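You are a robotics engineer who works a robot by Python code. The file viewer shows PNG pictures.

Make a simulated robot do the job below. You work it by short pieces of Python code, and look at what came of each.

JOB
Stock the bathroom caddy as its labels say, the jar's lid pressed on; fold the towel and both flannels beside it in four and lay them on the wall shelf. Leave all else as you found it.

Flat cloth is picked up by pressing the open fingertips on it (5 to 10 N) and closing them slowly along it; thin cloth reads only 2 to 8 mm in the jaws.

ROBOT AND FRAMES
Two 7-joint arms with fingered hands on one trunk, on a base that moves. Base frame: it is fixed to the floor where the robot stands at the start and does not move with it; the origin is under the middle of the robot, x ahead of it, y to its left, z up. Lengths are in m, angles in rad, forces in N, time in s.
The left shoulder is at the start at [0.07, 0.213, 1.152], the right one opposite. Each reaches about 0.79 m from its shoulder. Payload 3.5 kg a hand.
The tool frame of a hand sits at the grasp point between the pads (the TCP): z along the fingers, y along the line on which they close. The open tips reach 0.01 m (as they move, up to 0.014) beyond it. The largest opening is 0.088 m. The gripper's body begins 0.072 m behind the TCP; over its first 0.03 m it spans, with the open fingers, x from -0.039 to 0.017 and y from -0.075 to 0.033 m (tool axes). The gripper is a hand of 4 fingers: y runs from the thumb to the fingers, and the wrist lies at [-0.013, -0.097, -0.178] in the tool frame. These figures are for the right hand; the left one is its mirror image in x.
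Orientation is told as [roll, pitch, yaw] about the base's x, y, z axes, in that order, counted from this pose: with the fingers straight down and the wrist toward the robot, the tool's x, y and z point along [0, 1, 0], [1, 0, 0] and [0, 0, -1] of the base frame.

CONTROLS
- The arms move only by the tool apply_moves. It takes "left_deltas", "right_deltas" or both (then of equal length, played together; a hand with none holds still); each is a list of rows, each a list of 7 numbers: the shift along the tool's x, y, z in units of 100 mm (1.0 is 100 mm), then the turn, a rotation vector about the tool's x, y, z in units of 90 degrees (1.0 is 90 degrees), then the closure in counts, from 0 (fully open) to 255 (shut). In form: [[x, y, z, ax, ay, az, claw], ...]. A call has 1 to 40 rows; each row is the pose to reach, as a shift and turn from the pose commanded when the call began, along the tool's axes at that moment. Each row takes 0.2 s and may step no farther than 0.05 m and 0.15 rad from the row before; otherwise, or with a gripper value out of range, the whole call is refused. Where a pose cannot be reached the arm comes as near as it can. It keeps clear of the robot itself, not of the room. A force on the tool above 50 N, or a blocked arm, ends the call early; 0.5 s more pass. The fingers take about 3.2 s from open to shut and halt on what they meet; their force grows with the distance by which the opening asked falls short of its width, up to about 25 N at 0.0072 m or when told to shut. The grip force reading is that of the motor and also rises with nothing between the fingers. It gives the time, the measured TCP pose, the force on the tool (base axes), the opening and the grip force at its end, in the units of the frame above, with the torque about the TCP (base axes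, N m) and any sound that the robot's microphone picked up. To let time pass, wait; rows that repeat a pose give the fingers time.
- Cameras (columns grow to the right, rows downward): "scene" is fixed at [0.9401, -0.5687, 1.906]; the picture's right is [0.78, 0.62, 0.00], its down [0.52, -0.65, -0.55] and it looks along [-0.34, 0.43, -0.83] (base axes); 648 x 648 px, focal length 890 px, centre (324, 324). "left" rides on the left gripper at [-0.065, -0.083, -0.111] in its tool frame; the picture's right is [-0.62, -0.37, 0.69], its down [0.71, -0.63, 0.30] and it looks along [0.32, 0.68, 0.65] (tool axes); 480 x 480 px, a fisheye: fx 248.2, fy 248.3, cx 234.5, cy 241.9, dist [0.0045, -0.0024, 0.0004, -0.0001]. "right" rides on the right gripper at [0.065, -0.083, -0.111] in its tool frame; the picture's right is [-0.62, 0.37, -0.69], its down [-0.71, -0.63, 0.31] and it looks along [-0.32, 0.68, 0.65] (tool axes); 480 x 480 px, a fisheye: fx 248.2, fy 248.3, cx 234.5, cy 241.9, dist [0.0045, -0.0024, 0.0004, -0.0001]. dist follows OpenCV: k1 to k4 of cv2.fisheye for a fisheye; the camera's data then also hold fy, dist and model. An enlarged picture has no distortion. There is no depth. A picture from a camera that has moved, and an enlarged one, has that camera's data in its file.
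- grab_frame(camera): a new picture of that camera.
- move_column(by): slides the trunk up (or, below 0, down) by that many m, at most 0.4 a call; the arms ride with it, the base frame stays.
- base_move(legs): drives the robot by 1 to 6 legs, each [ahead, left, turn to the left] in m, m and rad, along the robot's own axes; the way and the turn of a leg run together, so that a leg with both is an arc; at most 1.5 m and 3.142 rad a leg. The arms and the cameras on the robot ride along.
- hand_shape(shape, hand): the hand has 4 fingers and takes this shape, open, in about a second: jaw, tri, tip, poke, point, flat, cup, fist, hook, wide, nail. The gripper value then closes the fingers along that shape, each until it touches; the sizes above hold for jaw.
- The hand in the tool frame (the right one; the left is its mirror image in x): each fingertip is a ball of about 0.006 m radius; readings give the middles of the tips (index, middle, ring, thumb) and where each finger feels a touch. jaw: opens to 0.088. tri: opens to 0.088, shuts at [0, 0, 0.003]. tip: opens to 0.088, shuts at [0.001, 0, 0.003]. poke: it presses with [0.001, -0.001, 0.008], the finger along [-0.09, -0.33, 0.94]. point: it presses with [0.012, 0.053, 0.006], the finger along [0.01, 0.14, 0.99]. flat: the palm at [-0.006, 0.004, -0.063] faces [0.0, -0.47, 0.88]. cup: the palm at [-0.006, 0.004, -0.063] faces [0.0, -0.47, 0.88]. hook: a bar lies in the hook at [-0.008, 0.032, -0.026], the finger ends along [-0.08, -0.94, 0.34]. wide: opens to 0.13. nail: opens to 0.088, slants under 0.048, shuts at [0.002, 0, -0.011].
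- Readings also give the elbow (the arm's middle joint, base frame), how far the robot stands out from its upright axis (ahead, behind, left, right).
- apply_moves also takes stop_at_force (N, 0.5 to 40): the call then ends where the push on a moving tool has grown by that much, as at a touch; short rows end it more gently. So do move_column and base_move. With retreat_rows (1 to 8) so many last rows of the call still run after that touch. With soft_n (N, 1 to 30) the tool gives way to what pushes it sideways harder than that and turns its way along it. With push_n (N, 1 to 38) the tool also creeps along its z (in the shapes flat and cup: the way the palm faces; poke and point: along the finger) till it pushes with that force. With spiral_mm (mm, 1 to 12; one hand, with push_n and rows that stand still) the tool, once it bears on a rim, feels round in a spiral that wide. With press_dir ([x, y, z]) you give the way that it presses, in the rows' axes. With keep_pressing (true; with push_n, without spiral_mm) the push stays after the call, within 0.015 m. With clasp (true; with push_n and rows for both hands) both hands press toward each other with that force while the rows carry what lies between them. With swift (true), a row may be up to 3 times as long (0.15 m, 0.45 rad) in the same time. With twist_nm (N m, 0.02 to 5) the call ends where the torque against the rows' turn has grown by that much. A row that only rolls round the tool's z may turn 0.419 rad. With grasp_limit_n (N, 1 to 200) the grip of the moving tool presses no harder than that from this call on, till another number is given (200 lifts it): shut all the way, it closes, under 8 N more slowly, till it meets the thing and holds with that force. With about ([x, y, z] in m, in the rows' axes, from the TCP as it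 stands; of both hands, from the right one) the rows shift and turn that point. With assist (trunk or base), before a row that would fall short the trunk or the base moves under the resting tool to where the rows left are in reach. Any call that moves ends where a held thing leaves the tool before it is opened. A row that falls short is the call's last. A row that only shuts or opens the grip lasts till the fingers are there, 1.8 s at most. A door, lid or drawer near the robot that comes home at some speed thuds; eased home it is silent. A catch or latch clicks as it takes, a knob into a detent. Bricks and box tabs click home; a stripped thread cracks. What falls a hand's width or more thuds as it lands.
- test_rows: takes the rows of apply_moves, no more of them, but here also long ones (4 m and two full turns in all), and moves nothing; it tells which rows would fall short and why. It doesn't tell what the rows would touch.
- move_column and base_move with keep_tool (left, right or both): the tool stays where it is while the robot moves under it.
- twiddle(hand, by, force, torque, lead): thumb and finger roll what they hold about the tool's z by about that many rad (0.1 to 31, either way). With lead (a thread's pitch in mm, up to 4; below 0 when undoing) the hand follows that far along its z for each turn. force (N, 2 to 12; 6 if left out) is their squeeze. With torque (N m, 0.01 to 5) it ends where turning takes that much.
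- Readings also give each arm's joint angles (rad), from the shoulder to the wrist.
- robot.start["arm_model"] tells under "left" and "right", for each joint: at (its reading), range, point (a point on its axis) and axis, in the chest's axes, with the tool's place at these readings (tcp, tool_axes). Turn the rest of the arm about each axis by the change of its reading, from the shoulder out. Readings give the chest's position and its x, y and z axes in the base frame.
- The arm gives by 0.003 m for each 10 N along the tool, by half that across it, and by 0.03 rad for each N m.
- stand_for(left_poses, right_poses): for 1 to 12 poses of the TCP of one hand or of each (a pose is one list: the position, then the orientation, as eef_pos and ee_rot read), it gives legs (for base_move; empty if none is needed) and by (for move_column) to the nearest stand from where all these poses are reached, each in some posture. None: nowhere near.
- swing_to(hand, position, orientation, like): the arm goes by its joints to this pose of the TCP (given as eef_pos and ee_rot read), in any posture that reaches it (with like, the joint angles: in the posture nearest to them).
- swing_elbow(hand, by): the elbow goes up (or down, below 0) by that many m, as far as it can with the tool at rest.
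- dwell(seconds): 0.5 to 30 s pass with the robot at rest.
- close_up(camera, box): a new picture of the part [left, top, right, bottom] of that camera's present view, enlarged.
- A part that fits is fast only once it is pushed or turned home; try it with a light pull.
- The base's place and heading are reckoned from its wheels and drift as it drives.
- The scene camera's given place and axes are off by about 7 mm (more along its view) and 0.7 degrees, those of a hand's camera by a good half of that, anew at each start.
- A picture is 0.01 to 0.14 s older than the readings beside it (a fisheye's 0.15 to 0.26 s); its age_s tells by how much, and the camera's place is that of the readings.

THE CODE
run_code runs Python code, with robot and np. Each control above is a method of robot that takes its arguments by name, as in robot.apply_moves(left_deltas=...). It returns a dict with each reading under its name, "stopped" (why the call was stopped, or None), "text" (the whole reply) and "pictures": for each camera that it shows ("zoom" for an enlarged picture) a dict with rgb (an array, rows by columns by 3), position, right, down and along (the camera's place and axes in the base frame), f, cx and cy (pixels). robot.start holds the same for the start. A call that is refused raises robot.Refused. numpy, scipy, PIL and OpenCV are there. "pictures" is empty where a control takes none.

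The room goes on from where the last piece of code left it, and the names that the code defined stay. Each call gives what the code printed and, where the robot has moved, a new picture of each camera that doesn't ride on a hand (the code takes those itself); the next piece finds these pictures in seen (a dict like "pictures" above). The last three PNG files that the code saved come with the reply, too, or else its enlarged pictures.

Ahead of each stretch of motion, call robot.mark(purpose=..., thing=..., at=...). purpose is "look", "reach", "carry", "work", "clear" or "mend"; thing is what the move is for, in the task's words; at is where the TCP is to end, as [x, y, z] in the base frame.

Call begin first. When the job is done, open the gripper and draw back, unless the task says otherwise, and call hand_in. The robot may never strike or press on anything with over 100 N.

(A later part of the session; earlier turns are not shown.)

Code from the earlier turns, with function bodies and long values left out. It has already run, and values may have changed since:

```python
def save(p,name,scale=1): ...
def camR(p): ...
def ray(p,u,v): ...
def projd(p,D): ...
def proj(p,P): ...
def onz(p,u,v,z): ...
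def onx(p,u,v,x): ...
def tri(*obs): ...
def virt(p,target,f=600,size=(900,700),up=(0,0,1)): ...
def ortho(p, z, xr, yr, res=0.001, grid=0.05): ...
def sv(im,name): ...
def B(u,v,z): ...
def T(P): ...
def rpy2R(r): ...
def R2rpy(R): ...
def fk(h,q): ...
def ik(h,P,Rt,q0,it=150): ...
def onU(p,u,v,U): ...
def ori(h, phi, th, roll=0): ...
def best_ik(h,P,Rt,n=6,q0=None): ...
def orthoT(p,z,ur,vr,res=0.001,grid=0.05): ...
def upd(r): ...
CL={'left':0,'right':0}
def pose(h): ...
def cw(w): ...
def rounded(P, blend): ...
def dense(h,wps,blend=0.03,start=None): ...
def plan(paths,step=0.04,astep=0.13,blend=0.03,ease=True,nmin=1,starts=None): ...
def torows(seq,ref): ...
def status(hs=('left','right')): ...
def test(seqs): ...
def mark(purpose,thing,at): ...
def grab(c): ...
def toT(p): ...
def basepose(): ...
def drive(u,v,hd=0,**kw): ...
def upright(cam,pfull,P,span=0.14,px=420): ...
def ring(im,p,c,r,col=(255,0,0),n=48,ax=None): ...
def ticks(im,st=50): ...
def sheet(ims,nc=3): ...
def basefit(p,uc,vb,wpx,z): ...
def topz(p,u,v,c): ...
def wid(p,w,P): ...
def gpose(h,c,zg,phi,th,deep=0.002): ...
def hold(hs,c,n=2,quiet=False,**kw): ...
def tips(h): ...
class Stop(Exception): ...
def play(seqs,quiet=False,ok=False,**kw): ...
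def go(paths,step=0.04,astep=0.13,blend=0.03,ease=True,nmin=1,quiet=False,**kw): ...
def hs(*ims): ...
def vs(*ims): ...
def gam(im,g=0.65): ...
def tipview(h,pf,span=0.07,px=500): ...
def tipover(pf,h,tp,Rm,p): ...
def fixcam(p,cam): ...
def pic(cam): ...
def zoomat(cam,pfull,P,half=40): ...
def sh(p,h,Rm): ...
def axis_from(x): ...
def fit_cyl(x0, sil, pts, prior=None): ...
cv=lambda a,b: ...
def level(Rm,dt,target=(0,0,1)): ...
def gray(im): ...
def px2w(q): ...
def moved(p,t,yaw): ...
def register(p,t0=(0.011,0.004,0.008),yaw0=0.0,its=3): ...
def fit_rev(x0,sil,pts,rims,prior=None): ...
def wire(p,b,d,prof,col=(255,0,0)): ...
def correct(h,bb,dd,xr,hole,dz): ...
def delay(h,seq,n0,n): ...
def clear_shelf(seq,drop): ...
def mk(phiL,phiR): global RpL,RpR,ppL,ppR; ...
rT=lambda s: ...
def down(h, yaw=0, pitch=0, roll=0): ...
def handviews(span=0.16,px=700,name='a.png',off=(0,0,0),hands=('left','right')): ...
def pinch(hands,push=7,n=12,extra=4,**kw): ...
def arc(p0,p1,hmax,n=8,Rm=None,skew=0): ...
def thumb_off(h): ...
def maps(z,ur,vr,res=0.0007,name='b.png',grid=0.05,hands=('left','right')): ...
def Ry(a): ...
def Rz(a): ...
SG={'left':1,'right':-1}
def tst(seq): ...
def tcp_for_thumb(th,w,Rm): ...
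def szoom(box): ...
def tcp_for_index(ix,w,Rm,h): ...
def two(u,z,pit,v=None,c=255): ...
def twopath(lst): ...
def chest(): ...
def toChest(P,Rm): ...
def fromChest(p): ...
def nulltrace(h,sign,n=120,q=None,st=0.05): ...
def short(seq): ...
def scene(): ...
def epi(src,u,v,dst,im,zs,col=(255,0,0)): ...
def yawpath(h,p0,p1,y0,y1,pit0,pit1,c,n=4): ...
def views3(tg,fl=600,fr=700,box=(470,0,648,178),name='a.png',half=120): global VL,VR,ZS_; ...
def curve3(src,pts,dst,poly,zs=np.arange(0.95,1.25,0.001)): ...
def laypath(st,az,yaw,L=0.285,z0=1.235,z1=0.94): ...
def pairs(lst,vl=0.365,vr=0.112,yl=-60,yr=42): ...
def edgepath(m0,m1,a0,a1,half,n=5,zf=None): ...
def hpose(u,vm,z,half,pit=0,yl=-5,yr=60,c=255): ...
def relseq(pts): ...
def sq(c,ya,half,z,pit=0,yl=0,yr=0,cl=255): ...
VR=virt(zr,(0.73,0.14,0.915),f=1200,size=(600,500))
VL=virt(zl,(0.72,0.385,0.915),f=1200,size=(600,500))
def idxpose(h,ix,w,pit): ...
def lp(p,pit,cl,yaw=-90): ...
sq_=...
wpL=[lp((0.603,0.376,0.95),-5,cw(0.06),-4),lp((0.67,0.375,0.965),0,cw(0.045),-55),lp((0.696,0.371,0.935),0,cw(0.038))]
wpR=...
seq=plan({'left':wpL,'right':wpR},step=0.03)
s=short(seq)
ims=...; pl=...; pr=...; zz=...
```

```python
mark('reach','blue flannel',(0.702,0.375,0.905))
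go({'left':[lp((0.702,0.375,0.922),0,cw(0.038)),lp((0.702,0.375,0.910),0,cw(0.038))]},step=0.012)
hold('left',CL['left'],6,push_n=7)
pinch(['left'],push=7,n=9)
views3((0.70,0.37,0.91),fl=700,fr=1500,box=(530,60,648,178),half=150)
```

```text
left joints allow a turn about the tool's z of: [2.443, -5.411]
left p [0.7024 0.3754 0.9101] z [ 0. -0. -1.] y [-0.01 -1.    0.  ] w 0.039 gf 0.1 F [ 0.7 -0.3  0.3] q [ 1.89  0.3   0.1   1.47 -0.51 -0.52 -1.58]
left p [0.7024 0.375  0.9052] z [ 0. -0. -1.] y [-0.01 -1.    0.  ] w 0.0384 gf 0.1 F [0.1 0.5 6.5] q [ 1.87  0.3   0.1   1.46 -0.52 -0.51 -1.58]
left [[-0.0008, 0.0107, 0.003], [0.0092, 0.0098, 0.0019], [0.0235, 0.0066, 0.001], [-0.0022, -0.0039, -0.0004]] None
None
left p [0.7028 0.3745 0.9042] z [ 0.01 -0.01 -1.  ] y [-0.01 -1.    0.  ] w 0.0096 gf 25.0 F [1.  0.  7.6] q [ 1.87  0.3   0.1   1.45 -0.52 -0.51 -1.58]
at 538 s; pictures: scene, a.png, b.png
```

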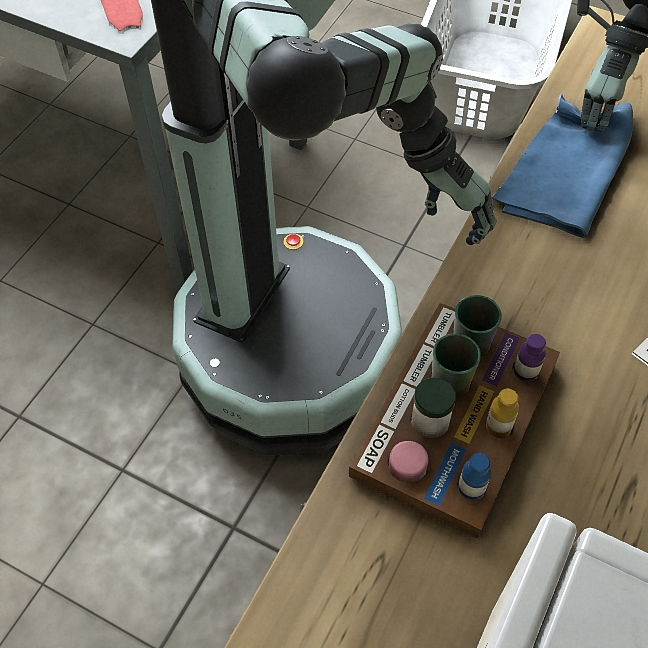

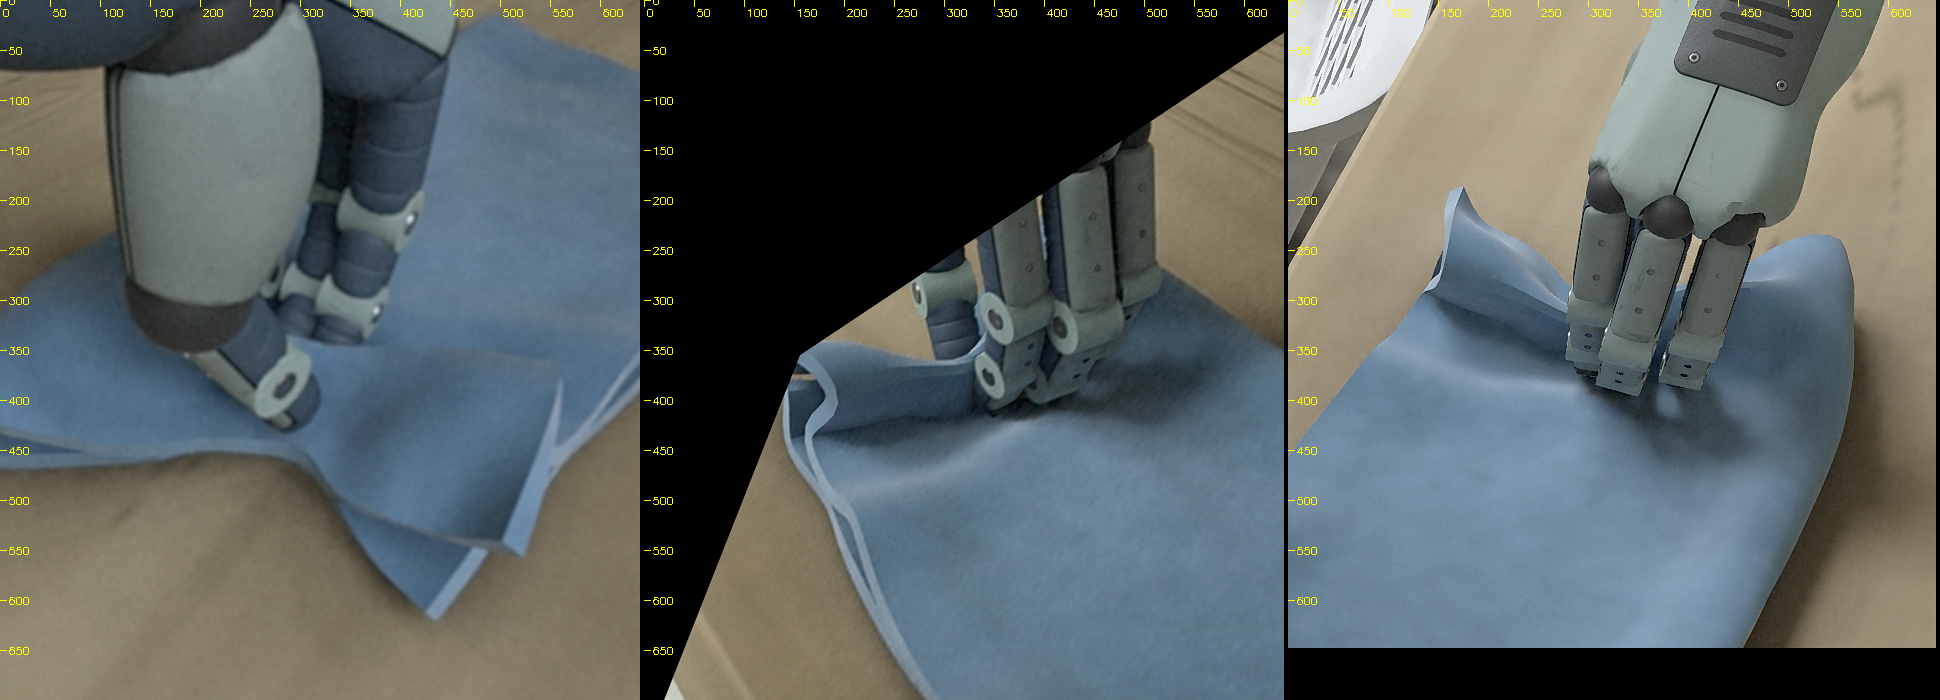

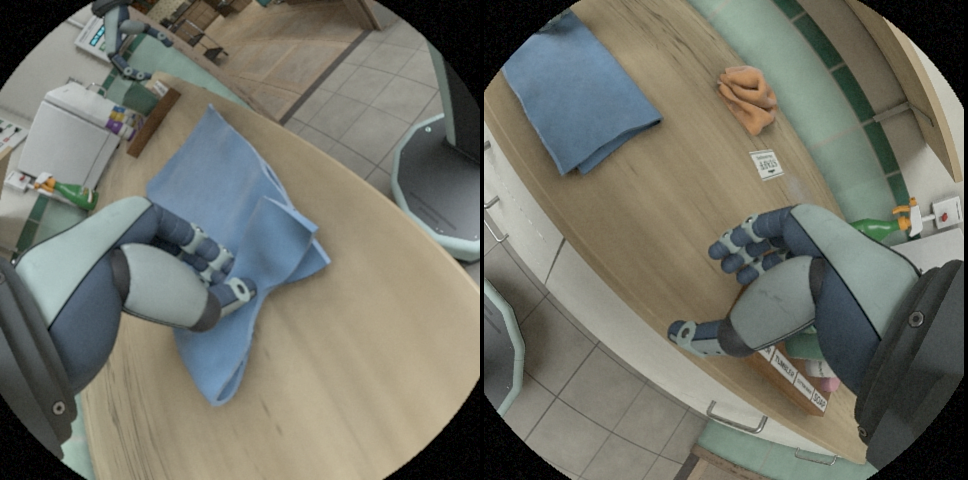

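```python
mark('work','blue flannel',(0.704,0.335,0.958))
go({'left':[lp((0.703,0.366,0.925),-2,255),lp((0.704,0.335,0.958),-10,255)]},step=0.015,blend=0.015)
views3((0.70,0.33,0.93),fl=700,fr=1200,box=(470,70,648,248),half=150)
```

```text
left joints allow a turn about the tool's z of: [2.618, -2.618]
left p [0.7037 0.3351 0.9548] z [-0.    0.17 -0.98] y [ 0.   -0.98 -0.17] w 0.0083 gf 25.1 F [ 0.3  0.9 -0.2] q [ 2.08  0.1   0.12  1.58 -0.36 -0.48 -1.42]
at 540 s; pictures: scene, a.png, b.png
```

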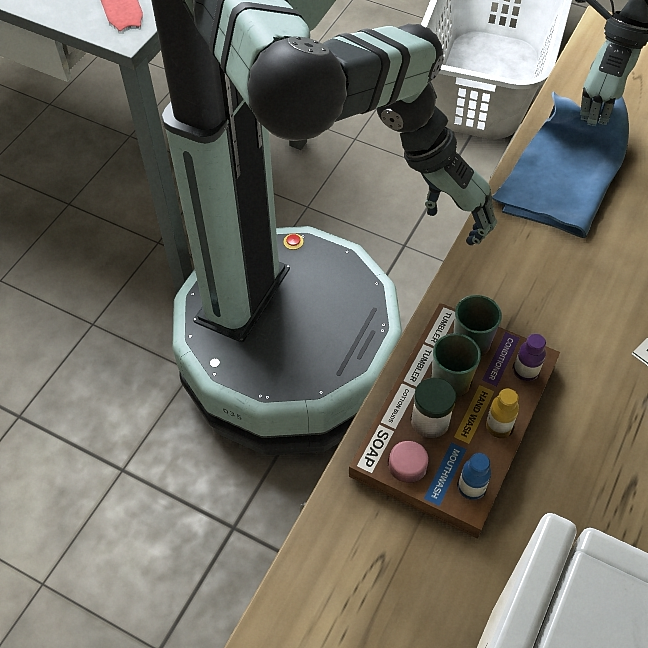

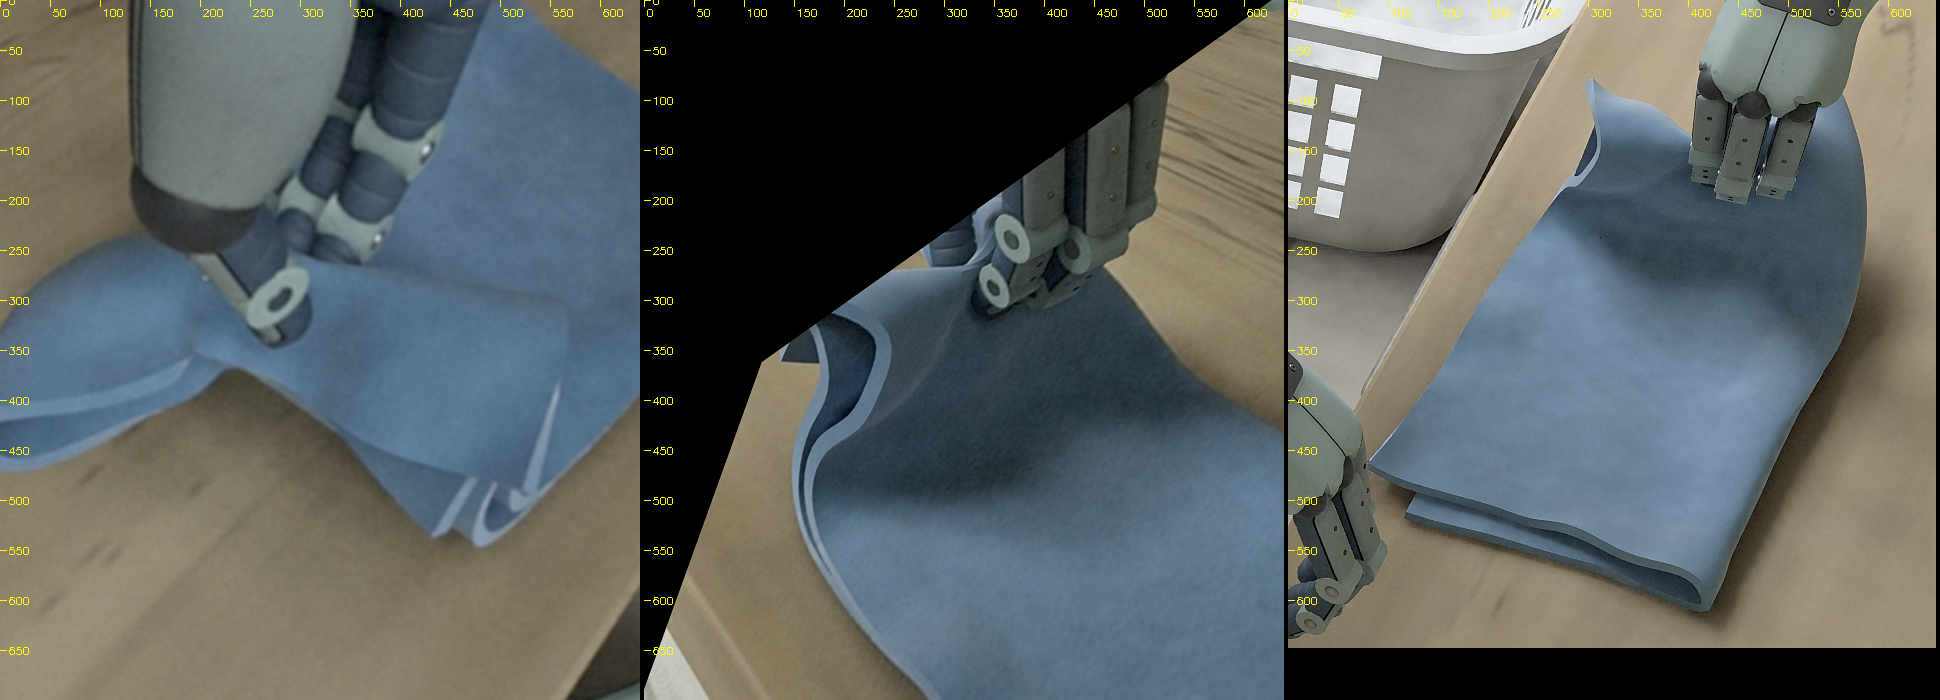

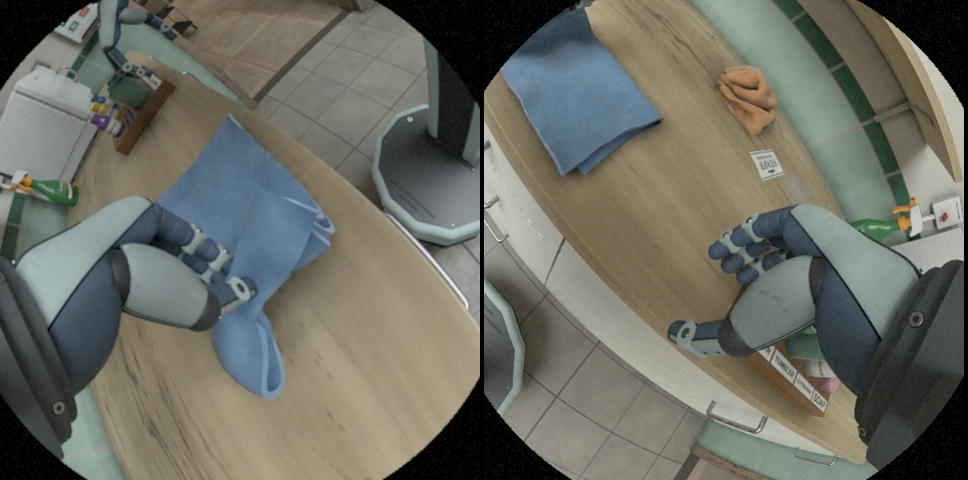

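```python
Zs=ZS_
print(onz(Zs,1406-1288,519,0.891),onz(Zs,1370-1288,470,0.897),onz(Zs,1705-1288,610,0.892))
mark('work','blue flannel',(0.702,0.215,0.945))
seq=plan({'left':[lp((0.703,0.295,0.975),-18,255),lp((0.702,0.25,0.972),-26,255),lp((0.701,0.217,0.947),-32,255)]},step=0.015,blend=0.015)
print(short(seq)); play(seq)
views3((0.70,0.23,0.92),fl=600,fr=900,box=(470,90,648,268),half=150)
```

```text
[0.6426 0.1332 0.891 ] [0.6209 0.1456 0.897 ] [0.7656 0.143  0.892 ]
OK
left joints allow a turn about the tool's z of: [0.524, -0.524]
left p [0.7012 0.2167 0.9464] z [ 0.    0.53 -0.85] y [ 0.   -0.85 -0.53] w 0.0026 gf 25.1 F [-0.7  1.5 -1. ] q [ 2.   -0.32  0.39  1.31  0.19 -0.63 -1.23]
at 543 s; pictures: scene, a.png, b.png
```

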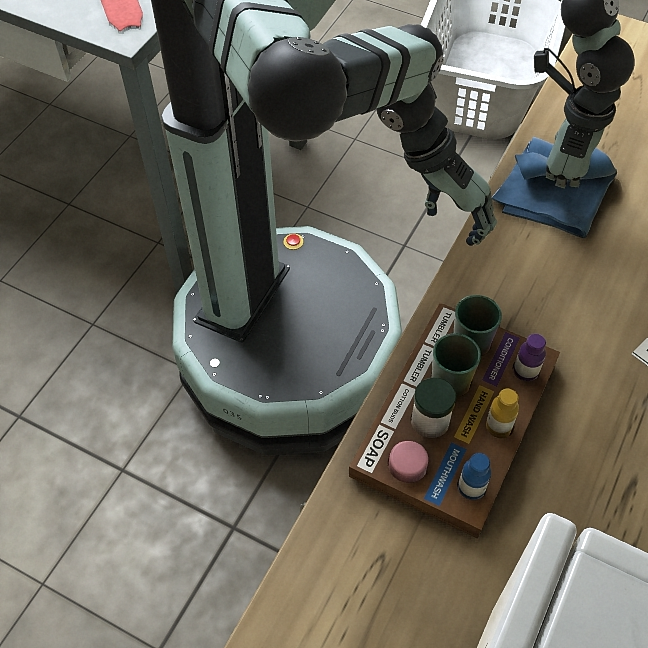

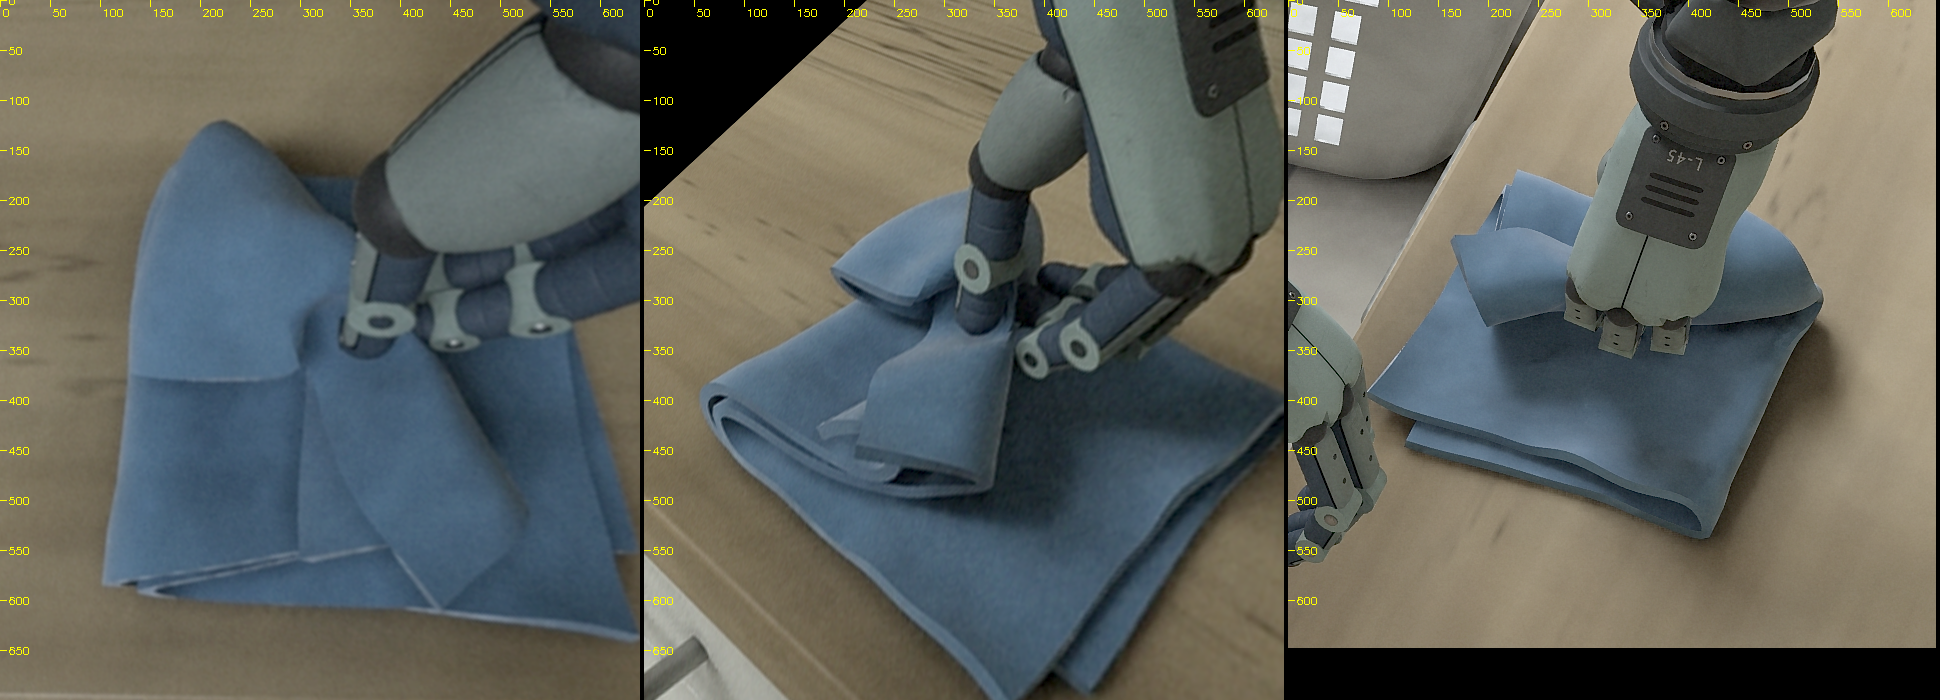

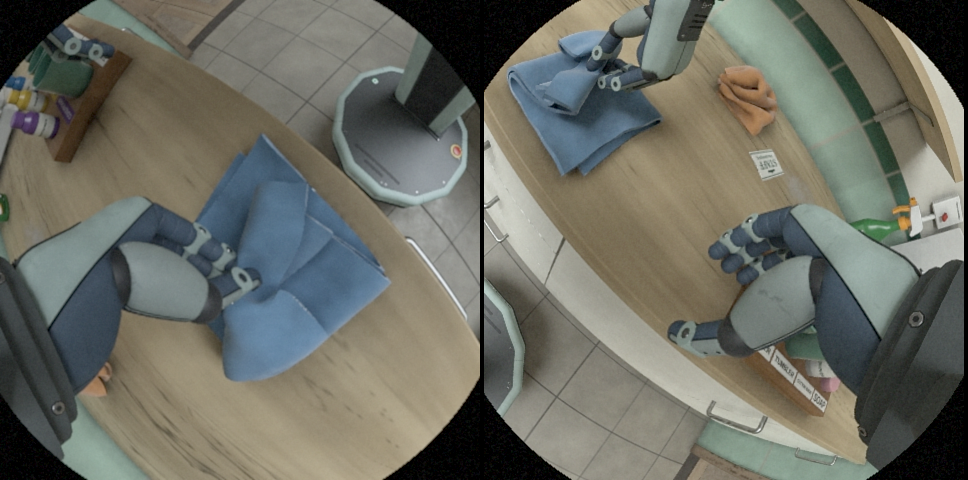

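```python
print('spine near',tri((VL,105,583),(VR,705-644,385)))
print('corner outer',tri((VL,440,610),(VR,855-644,458)))
print('corner inner',tri((VL,300,557),(VR,820-644,428)))
print('far corner',tri((VL,132,376),(VR,833-644,270)))
print('kink',tri((VL,220,122),(ZS_,1822-1288,298)))
print('spine line',[onz(VL,u,v,0.905).round(3) for u,v in((108,560),(125,400),(133,260))])
pl=pic('left'); pr=pic('right'); zz=szoom((470,90,648,268))
ims=[gam(ortho(p,z,(0.58,0.82),(0.08,0.34),0.0005,0.05),g) for p,g,z in((zz,0.6,0.897),(pl,0.7,0.9),(pr,0.7,0.897))]
sv(hs(*ims),'a.png')
```

```text
spine near (array([0.6389, 0.2859, 0.9136]), [0.0001, 0.0001])
corner outer (array([0.6318, 0.2059, 0.9401]), [0.0009, 0.0009])
corner inner (array([0.644 , 0.2358, 0.9225]), [0.0003, 0.0003])
far corner (array([0.6876, 0.2769, 0.9365]), [0.0006, 0.0006])
kink (array([0.7714, 0.2581, 0.9272]), [0.004, 0.004])
spine line [array([0.645, 0.289, 0.905]), array([0.69 , 0.289, 0.905]), array([0.739, 0.291, 0.905])]
at 543 s; pictures: a.png
```

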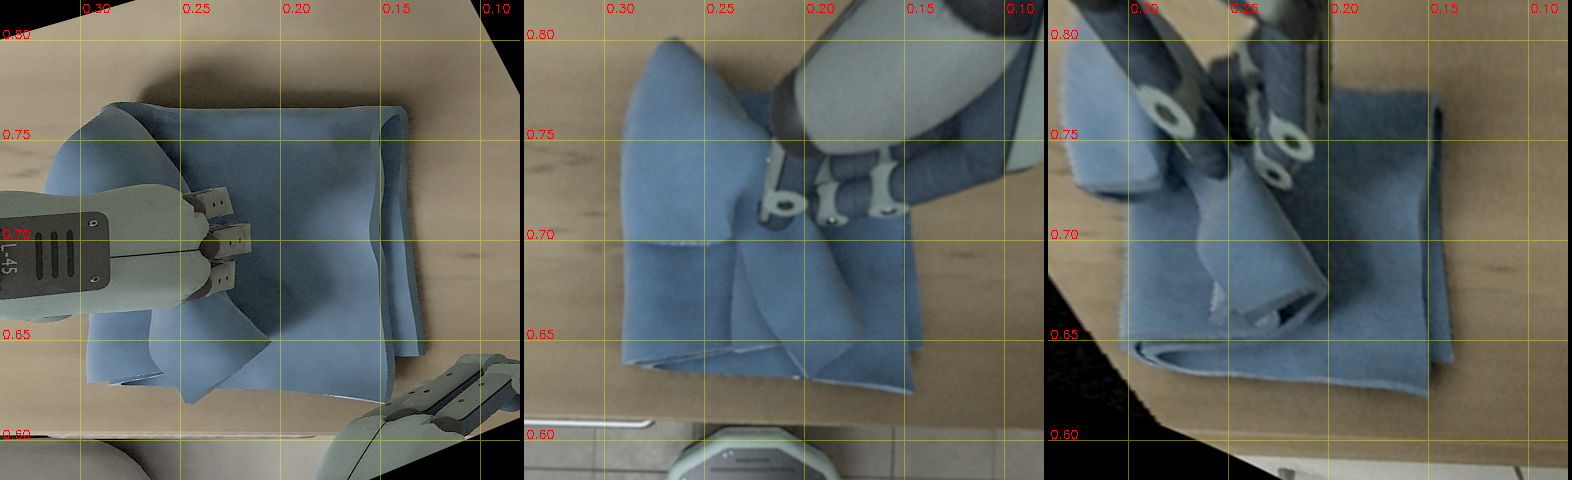

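```python
seq=plan({'left':[lp((0.702,0.198,0.940),-33,255),lp((0.703,0.184,0.928),-34,255)]},step=0.012,blend=0.01)
p1,R1,_=seq['left'][-1]
ix=p1+R1@np.array([-0.005*SG['left'],0.006,0.003])
for w in np.linspace(0,0.045,8)[1:]:
    seq['left'].append((tcp_for_index(ix+np.array([0,-0.25*w,-0.05*w]),w,R1,'left'),R1,cw(w)))
s=short(seq); print(s)
if s=='OK':
    mark('work','blue flannel',seq['left'][-1][0]); play(seq); print(tips('left'))
    views3((0.70,0.21,0.91),fl=600,fr=900,box=(470,90,648,268),half=150)
```

```text
OK
left joints allow a turn about the tool's z of: [0.175, -0.524]
left p [0.7032 0.1925 0.9386] z [-0.    0.56 -0.83] y [-0.01 -0.83 -0.56] w 0.0429 gf 0.1 F [-0.5  1.1 -0.7] q [ 1.92 -0.37  0.45  1.16  0.33 -0.69 -1.3 ]
[[0.6976 0.1715 0.9192]
 [0.7127 0.1709 0.9202]
 [0.7263 0.1693 0.9225]
 [0.7035 0.2185 0.9523]]
at 546 s; pictures: scene, a.png, b.png
```

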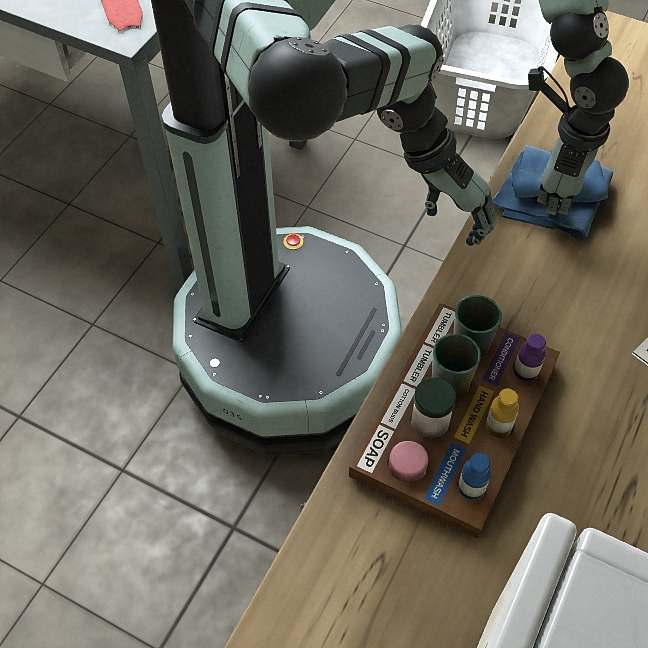

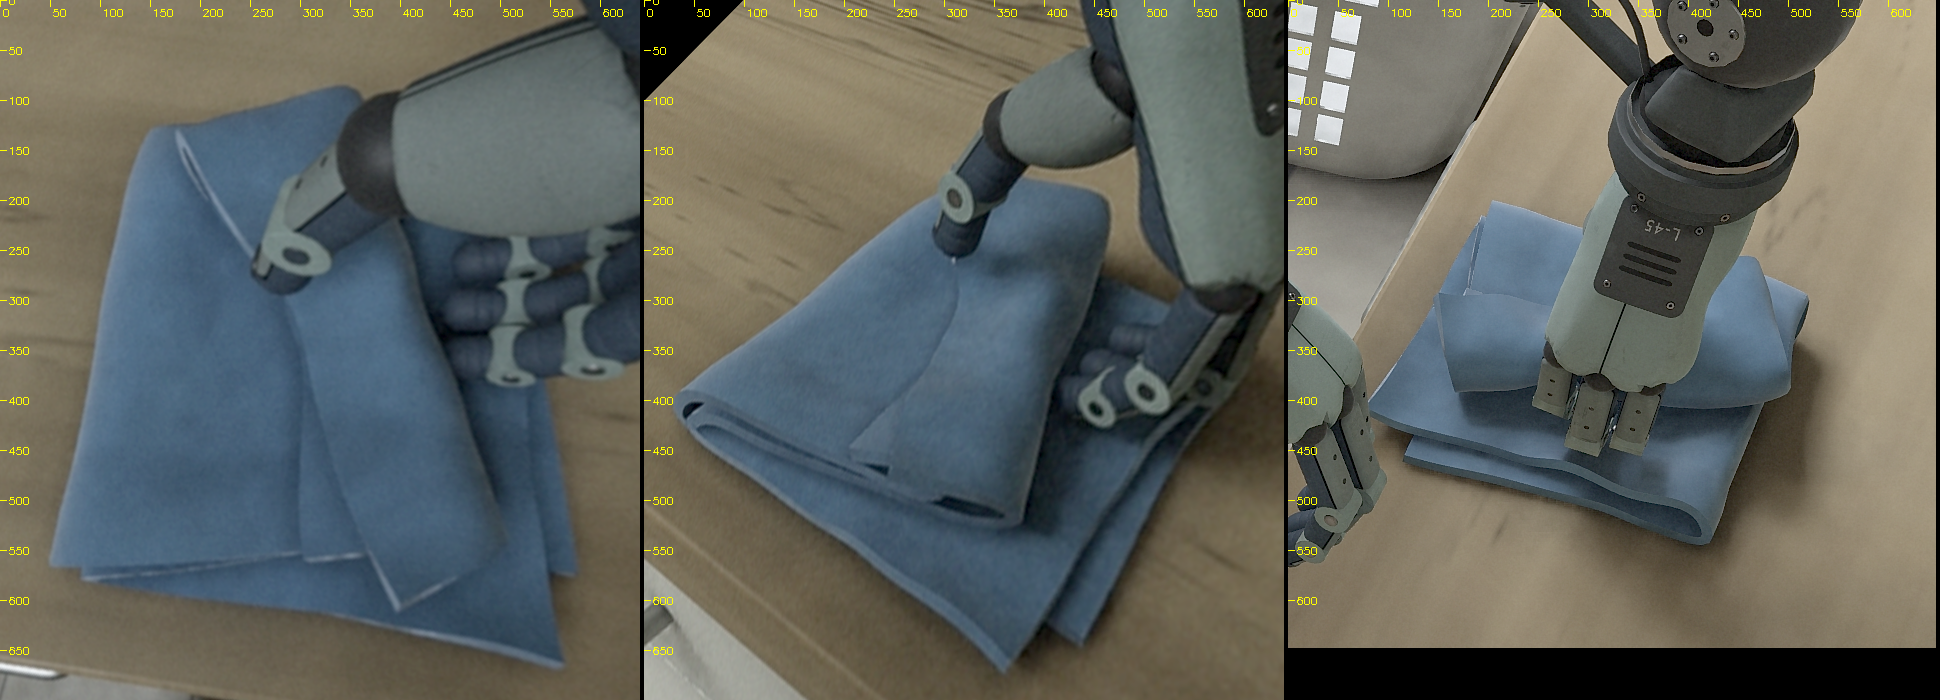

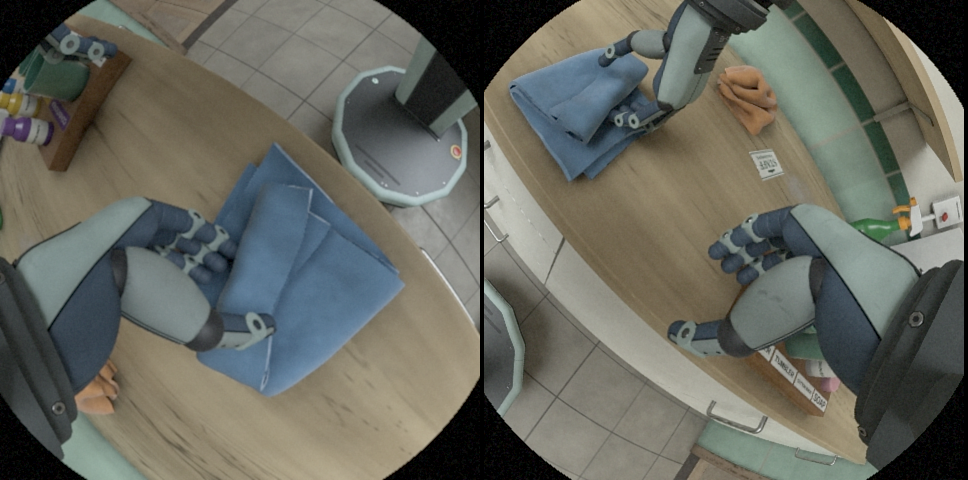

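```python
print('near corner outer',tri((VL,398,608),(VR,888-644,466)))
print('near corner inner',tri((VL,305,560),(VR,850-644,455)))
print('spine near',tri((VL,52,567),(VR,683-644,395)))
print('apex near',tri((VL,505,545),(VR,1025-644,515)))
print('apex far',tri((VL,355,90),(ZS_,1790-1288,385)))
print('edge mid',[ (z,onz(VL,285,300,z).round(3), onz(VR,957-644,290,z).round(3)) for z in (0.905,0.91,0.915,0.92,0.925)])
print('far corner',[ (z,onz(VL,180,130,z).round(3), onz(ZS_,1757-1288,258,z).round(3)) for z in (0.91,0.92,0.93,0.94)])
tg=(0.72,0.23,0.92)
pl=pic('left'); pr=pic('right')
V1=virt(zoomat('left',pl,tg,80),tg,f=1100,size=(800,800)); V2=virt(zoomat('right',pr,tg,60),tg,f=1700,size=(800,800))
sv(hs(ticks(gam(V1['rgb'],0.7)),ticks(gam(V2['rgb'],0.7))),'a.png')
```

```text
near corner outer (array([0.6354, 0.1857, 0.931 ]), [0.0003, 0.0003])
near corner inner (array([0.6432, 0.2073, 0.9134]), [0.0003, 0.0003])
spine near (array([0.6351, 0.2719, 0.905 ]), [0.0014, 0.0014])
apex near (array([0.6531, 0.1572, 0.9144]), [0.0016, 0.0016])
apex far (array([0.7744, 0.2056, 0.9277]), [0.0037, 0.0037])
edge mid [(0.905, array([0.717, 0.223, 0.905]), array([0.728, 0.234, 0.905])), (0.91, array([0.715, 0.222, 0.91 ]), array([0.723, 0.23 , 0.91 ])), (0.915, array([0.712, 0.221, 0.915]), array([0.718, 0.226, 0.915])), (0.92, array([0.71 , 0.221, 0.92 ]), array([0.713, 0.223, 0.92 ])), (0.925, array([0.708, 0.22 , 0.925]), array([0.708, 0.219, 0.925]))]
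far corner [(0.91, array([0.772, 0.265, 0.91 ]), array([0.738, 0.28 , 0.91 ])), (0.92, array([0.764, 0.261, 0.92 ]), array([0.739, 0.27 , 0.92 ])), (0.93, array([0.756, 0.257, 0.93 ]), array([0.739, 0.259, 0.93 ])), (0.94, array([0.748, 0.253, 0.94 ]), array([0.74 , 0.249, 0.94 ]))]
at 546 s; pictures: a.png
```

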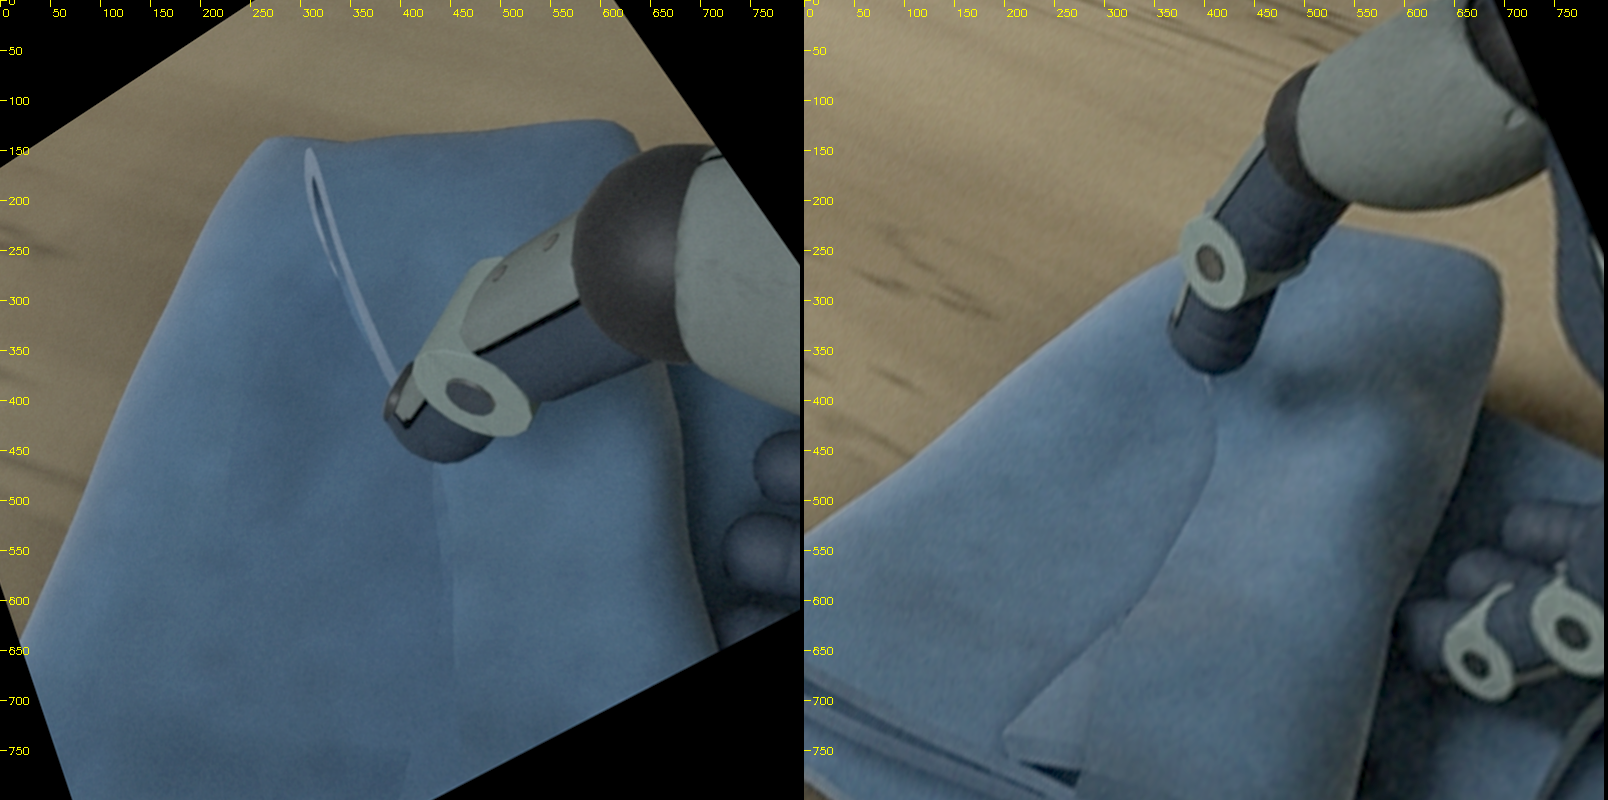

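```python
def thp(h,th,w,pit,yaw):
    Rm=down(h,yaw,pit); return (tcp_for_thumb(th,w,Rm),Rm,cw(w))
wp=[thp('left',(0.716,0.248,0.945),0.07,-12,-90),thp('left',(0.720,0.251,0.919),0.074,12,-90),thp('left',(0.720,0.21,0.919),0.074,12,-90),thp('left',(0.721,0.18,0.921),0.074,12,-90)]
seq=plan({'left':wp},step=0.012,astep=0.12,blend=0.006)
print([ (np.round(p+Rm@np.array([0,(0.088*(1-c/255)/2+0.0065),0.002]),3)[[1,2]].tolist()) for p,Rm,c in seq['left']])
s=short(seq); print(s)
if s=='OK':
    mark('work','blue flannel',seq['left'][-1][0]); play(seq); print(tips('left'))
    views3((0.70,0.19,0.91),fl=600,fr=900,box=(470,90,648,268),half=150)
```

```text
[[0.169, 0.921], [0.168, 0.922], [0.167, 0.925], [0.165, 0.927], [0.165, 0.93], [0.165, 0.932], [0.164, 0.935], [0.16, 0.937], [0.149, 0.937], [0.138, 0.937], [0.127, 0.937], [0.116, 0.938], [0.105, 0.938], [0.098, 0.939], [0.095, 0.939]]
OK
left joints allow a turn about the tool's z of: [0.873, -2.269]
left p [0.7201 0.1375 0.9318] z [ 0.   -0.21 -0.98] y [-0.   -0.98  0.21] w 0.0758 gf 0.1 F [ 1.3 -0.2  1. ] q [ 1.66  0.09  0.7   1.24 -0.17 -0.45 -1.51]
[[0.7142 0.0944 0.937 ]
 [0.7288 0.0945 0.9371]
 [0.7441 0.0948 0.9387]
 [0.7205 0.1804 0.9193]]
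at 550 s; pictures: scene, a.png, b.png
```

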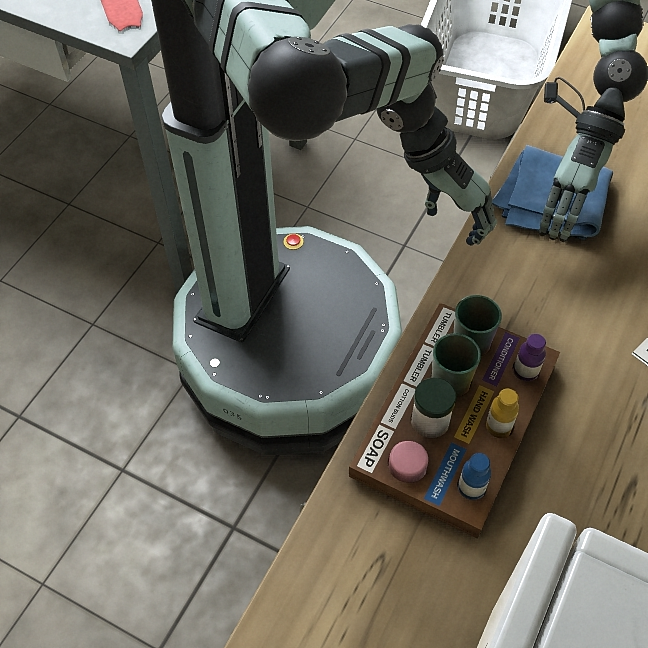

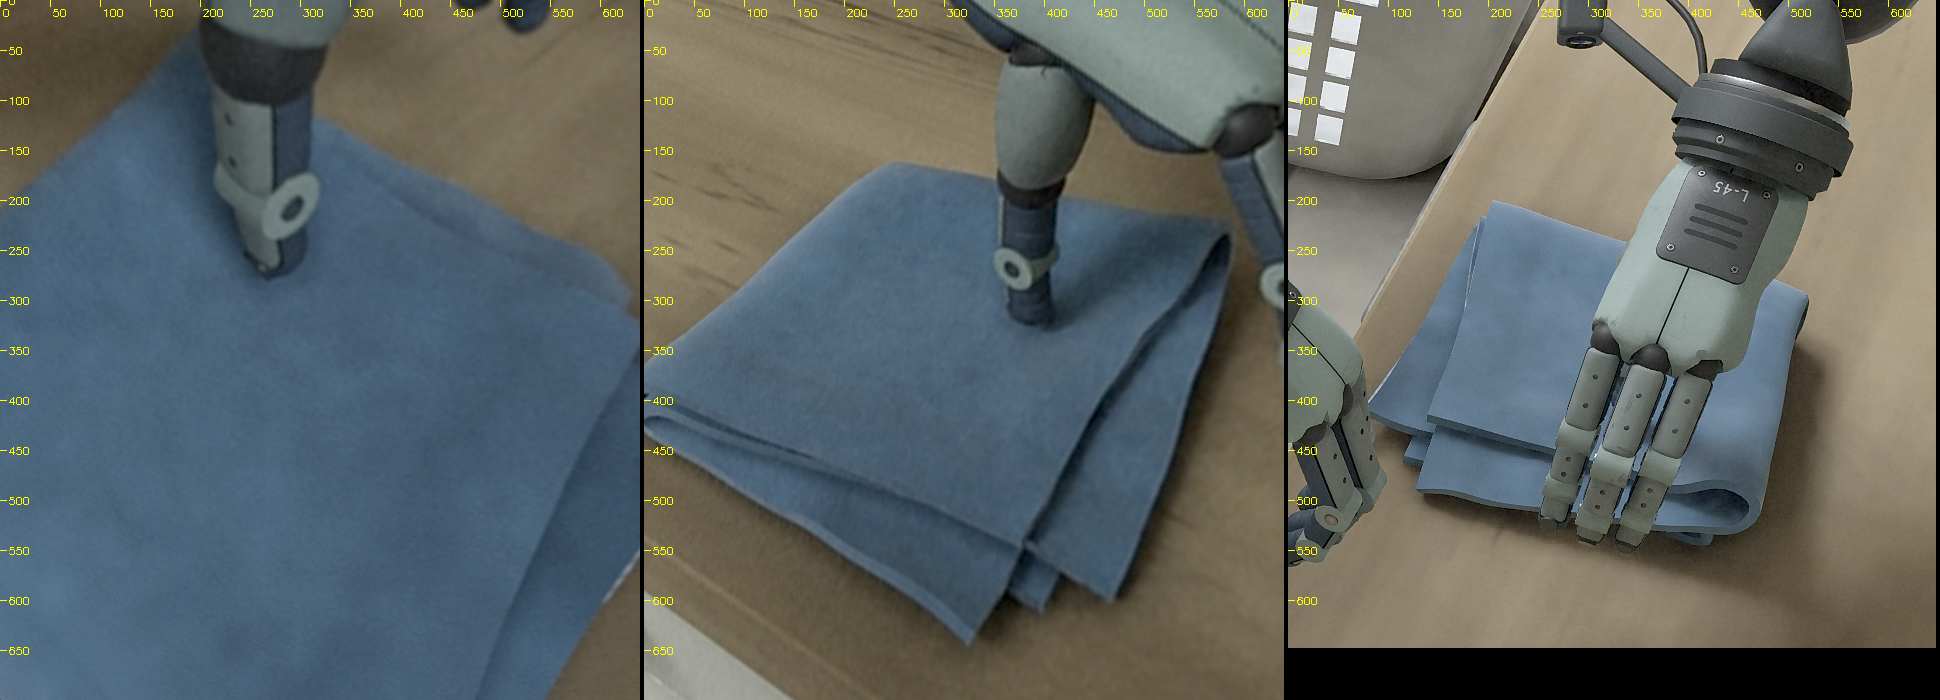

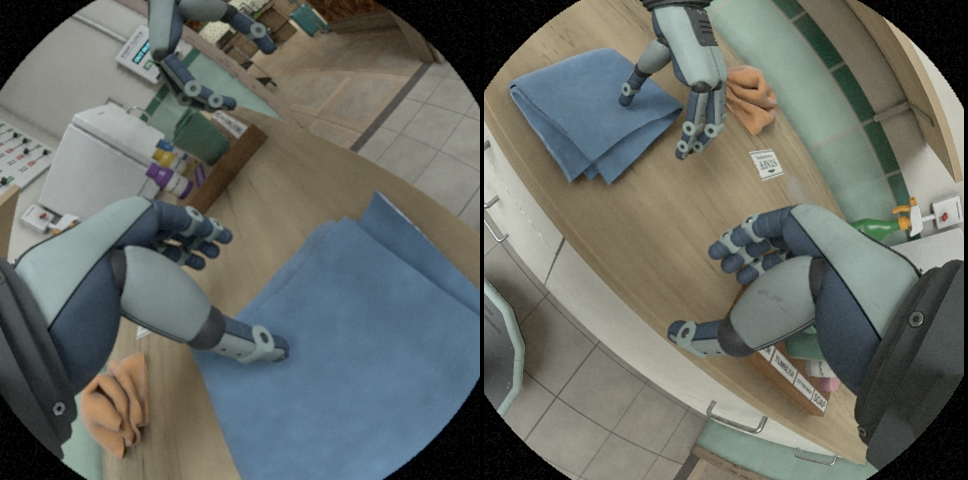

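```python
Zs=ZS_
for n,a,b in (('A',(1045,610),(1404,464)),('B',(972,643),(1370,415)),('C',(1113,600),(1417,492)),('D',(1025,542),(1428,420))):
    print(n,tri((VR,a[0]-644,a[1]),(Zs,b[0]-1288,b[1])))
pl=pic('left'); pr=pic('right'); zz=szoom((470,90,648,268))
ims=[gam(ortho(p,z,(0.58,0.82),(0.08,0.34),0.0005,0.05),g) for p,g,z in((zz,0.6,0.903),(pl,0.7,0.903),(pr,0.7,0.903))]
sv(hs(*ims),'a.png')
```

```text
A (array([0.6456, 0.13  , 0.8865]), [0.002, 0.002])
B (array([0.6245, 0.14  , 0.8944]), [0.001, 0.001])
C (array([0.6561, 0.1156, 0.8898]), [0.0019, 0.0019])
D (array([0.6489, 0.1388, 0.9067]), [0.0021, 0.0021])
at 550 s; pictures: a.png
```

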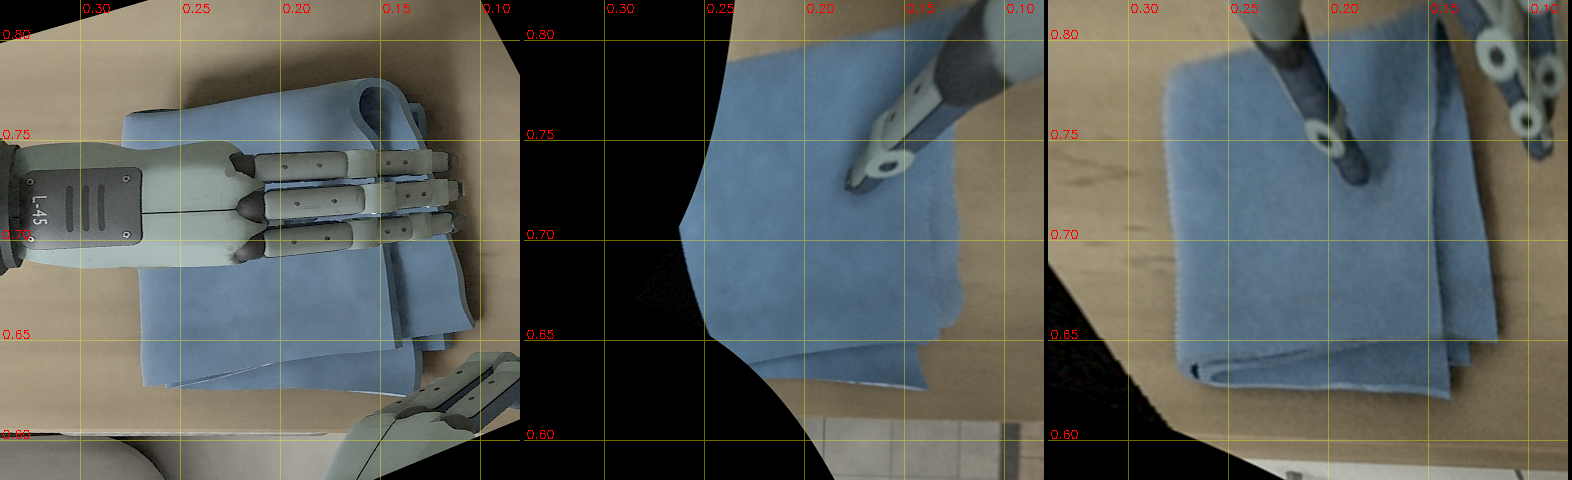

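```python
def ixp(h,ix,w,pit,yaw):
    Rm=down(h,yaw,pit); return (tcp_for_index(ix,w,Rm,h),Rm,cw(w))
wp=[ixp('left',(0.712,0.115,0.955),0.07,8,-90),ixp('left',(0.696,0.215,0.955),0.056,0,-90),ixp('left',(0.695,0.232,0.935),0.056,0,-90),ixp('left',(0.695,0.232,0.912),0.056,0,-90)]
seq=plan({'left':wp},step=0.025,blend=0.015)
slide=[ixp('left',(0.685,0.25,0.908),0.056,0,-45),ixp('left',(0.66,0.27,0.908),0.056,0,0),ixp('left',(0.609,0.275,0.908),0.056,0,0),ixp('left',(0.609,0.275,0.908),0.056,40,0)]
print(short(seq),short(plan({'left':wp+slide})))
```

```text
OK left hand would fall short: row 21.. (row 21..: joint 2, 5 at its end (1 is at the shoulder) /25
at 550 s; pictures: scene
```

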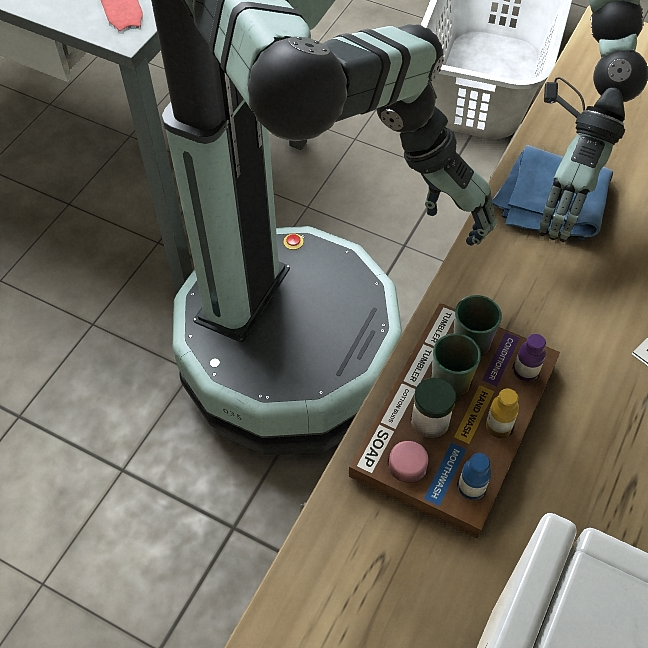

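```python
for v in (0.32,0.36,0.40,0.44):
  for pe in (30,40):
    slide=[ixp('left',(0.685,0.232+(v-0.232)*0.45,0.908),0.056,0,-45),ixp('left',(0.66,v-0.01,0.908),0.056,0,0),ixp('left',(0.609,v,0.908),0.056,0,0),ixp('left',(0.609,v,0.908),0.056,pe,0),ixp('left',(0.609,v,0.915),0.012,pe,0),ixp('left',(0.64,v,1.0),0.012,pe,0),ixp('left',(0.72,v,1.2),0.012,50,0),ixp('left',(0.80,v,1.38),0.012,58,0)]
    q=plan({'left':wp+slide}); print(v,pe,short(q),len(q['left']))
```

```text
0.32 30 left hand would fall short: row 20.. (row 20..: joint 2, 5 at its end (1 is at the shoulder) /39 39
0.32 40 left hand would fall short: row 21.. (row 21..: joint 2, 5 at its end (1 is at the shoulder) /41 41
0.36 30 left hand would fall short: row 20.. (row 20..: joint 5 at its end (1 is at the shoulder) /39 39
0.36 40 left hand would fall short: row 21.. (row 21..: joint 2, 5 at its end (1 is at the shoulder) /41 41
0.4 30 left hand would fall short: row 29.. (row 29..: joint 4 at its end (1 is at the shoulder) /39 39
0.4 40 left hand would fall short: row 23.. (row 23..: joint 6 at its end (1 is at the shoulder) /41 41
0.44 30 left hand would fall short: row 20.. (row 20..: the arm can't take that pose from this posture /39 39
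0.44 40 left hand would fall short: row 31.. (row 31..: joint 4 at its end (1 is at the shoulder) /41 41
at 550 s; pictures: scene
```

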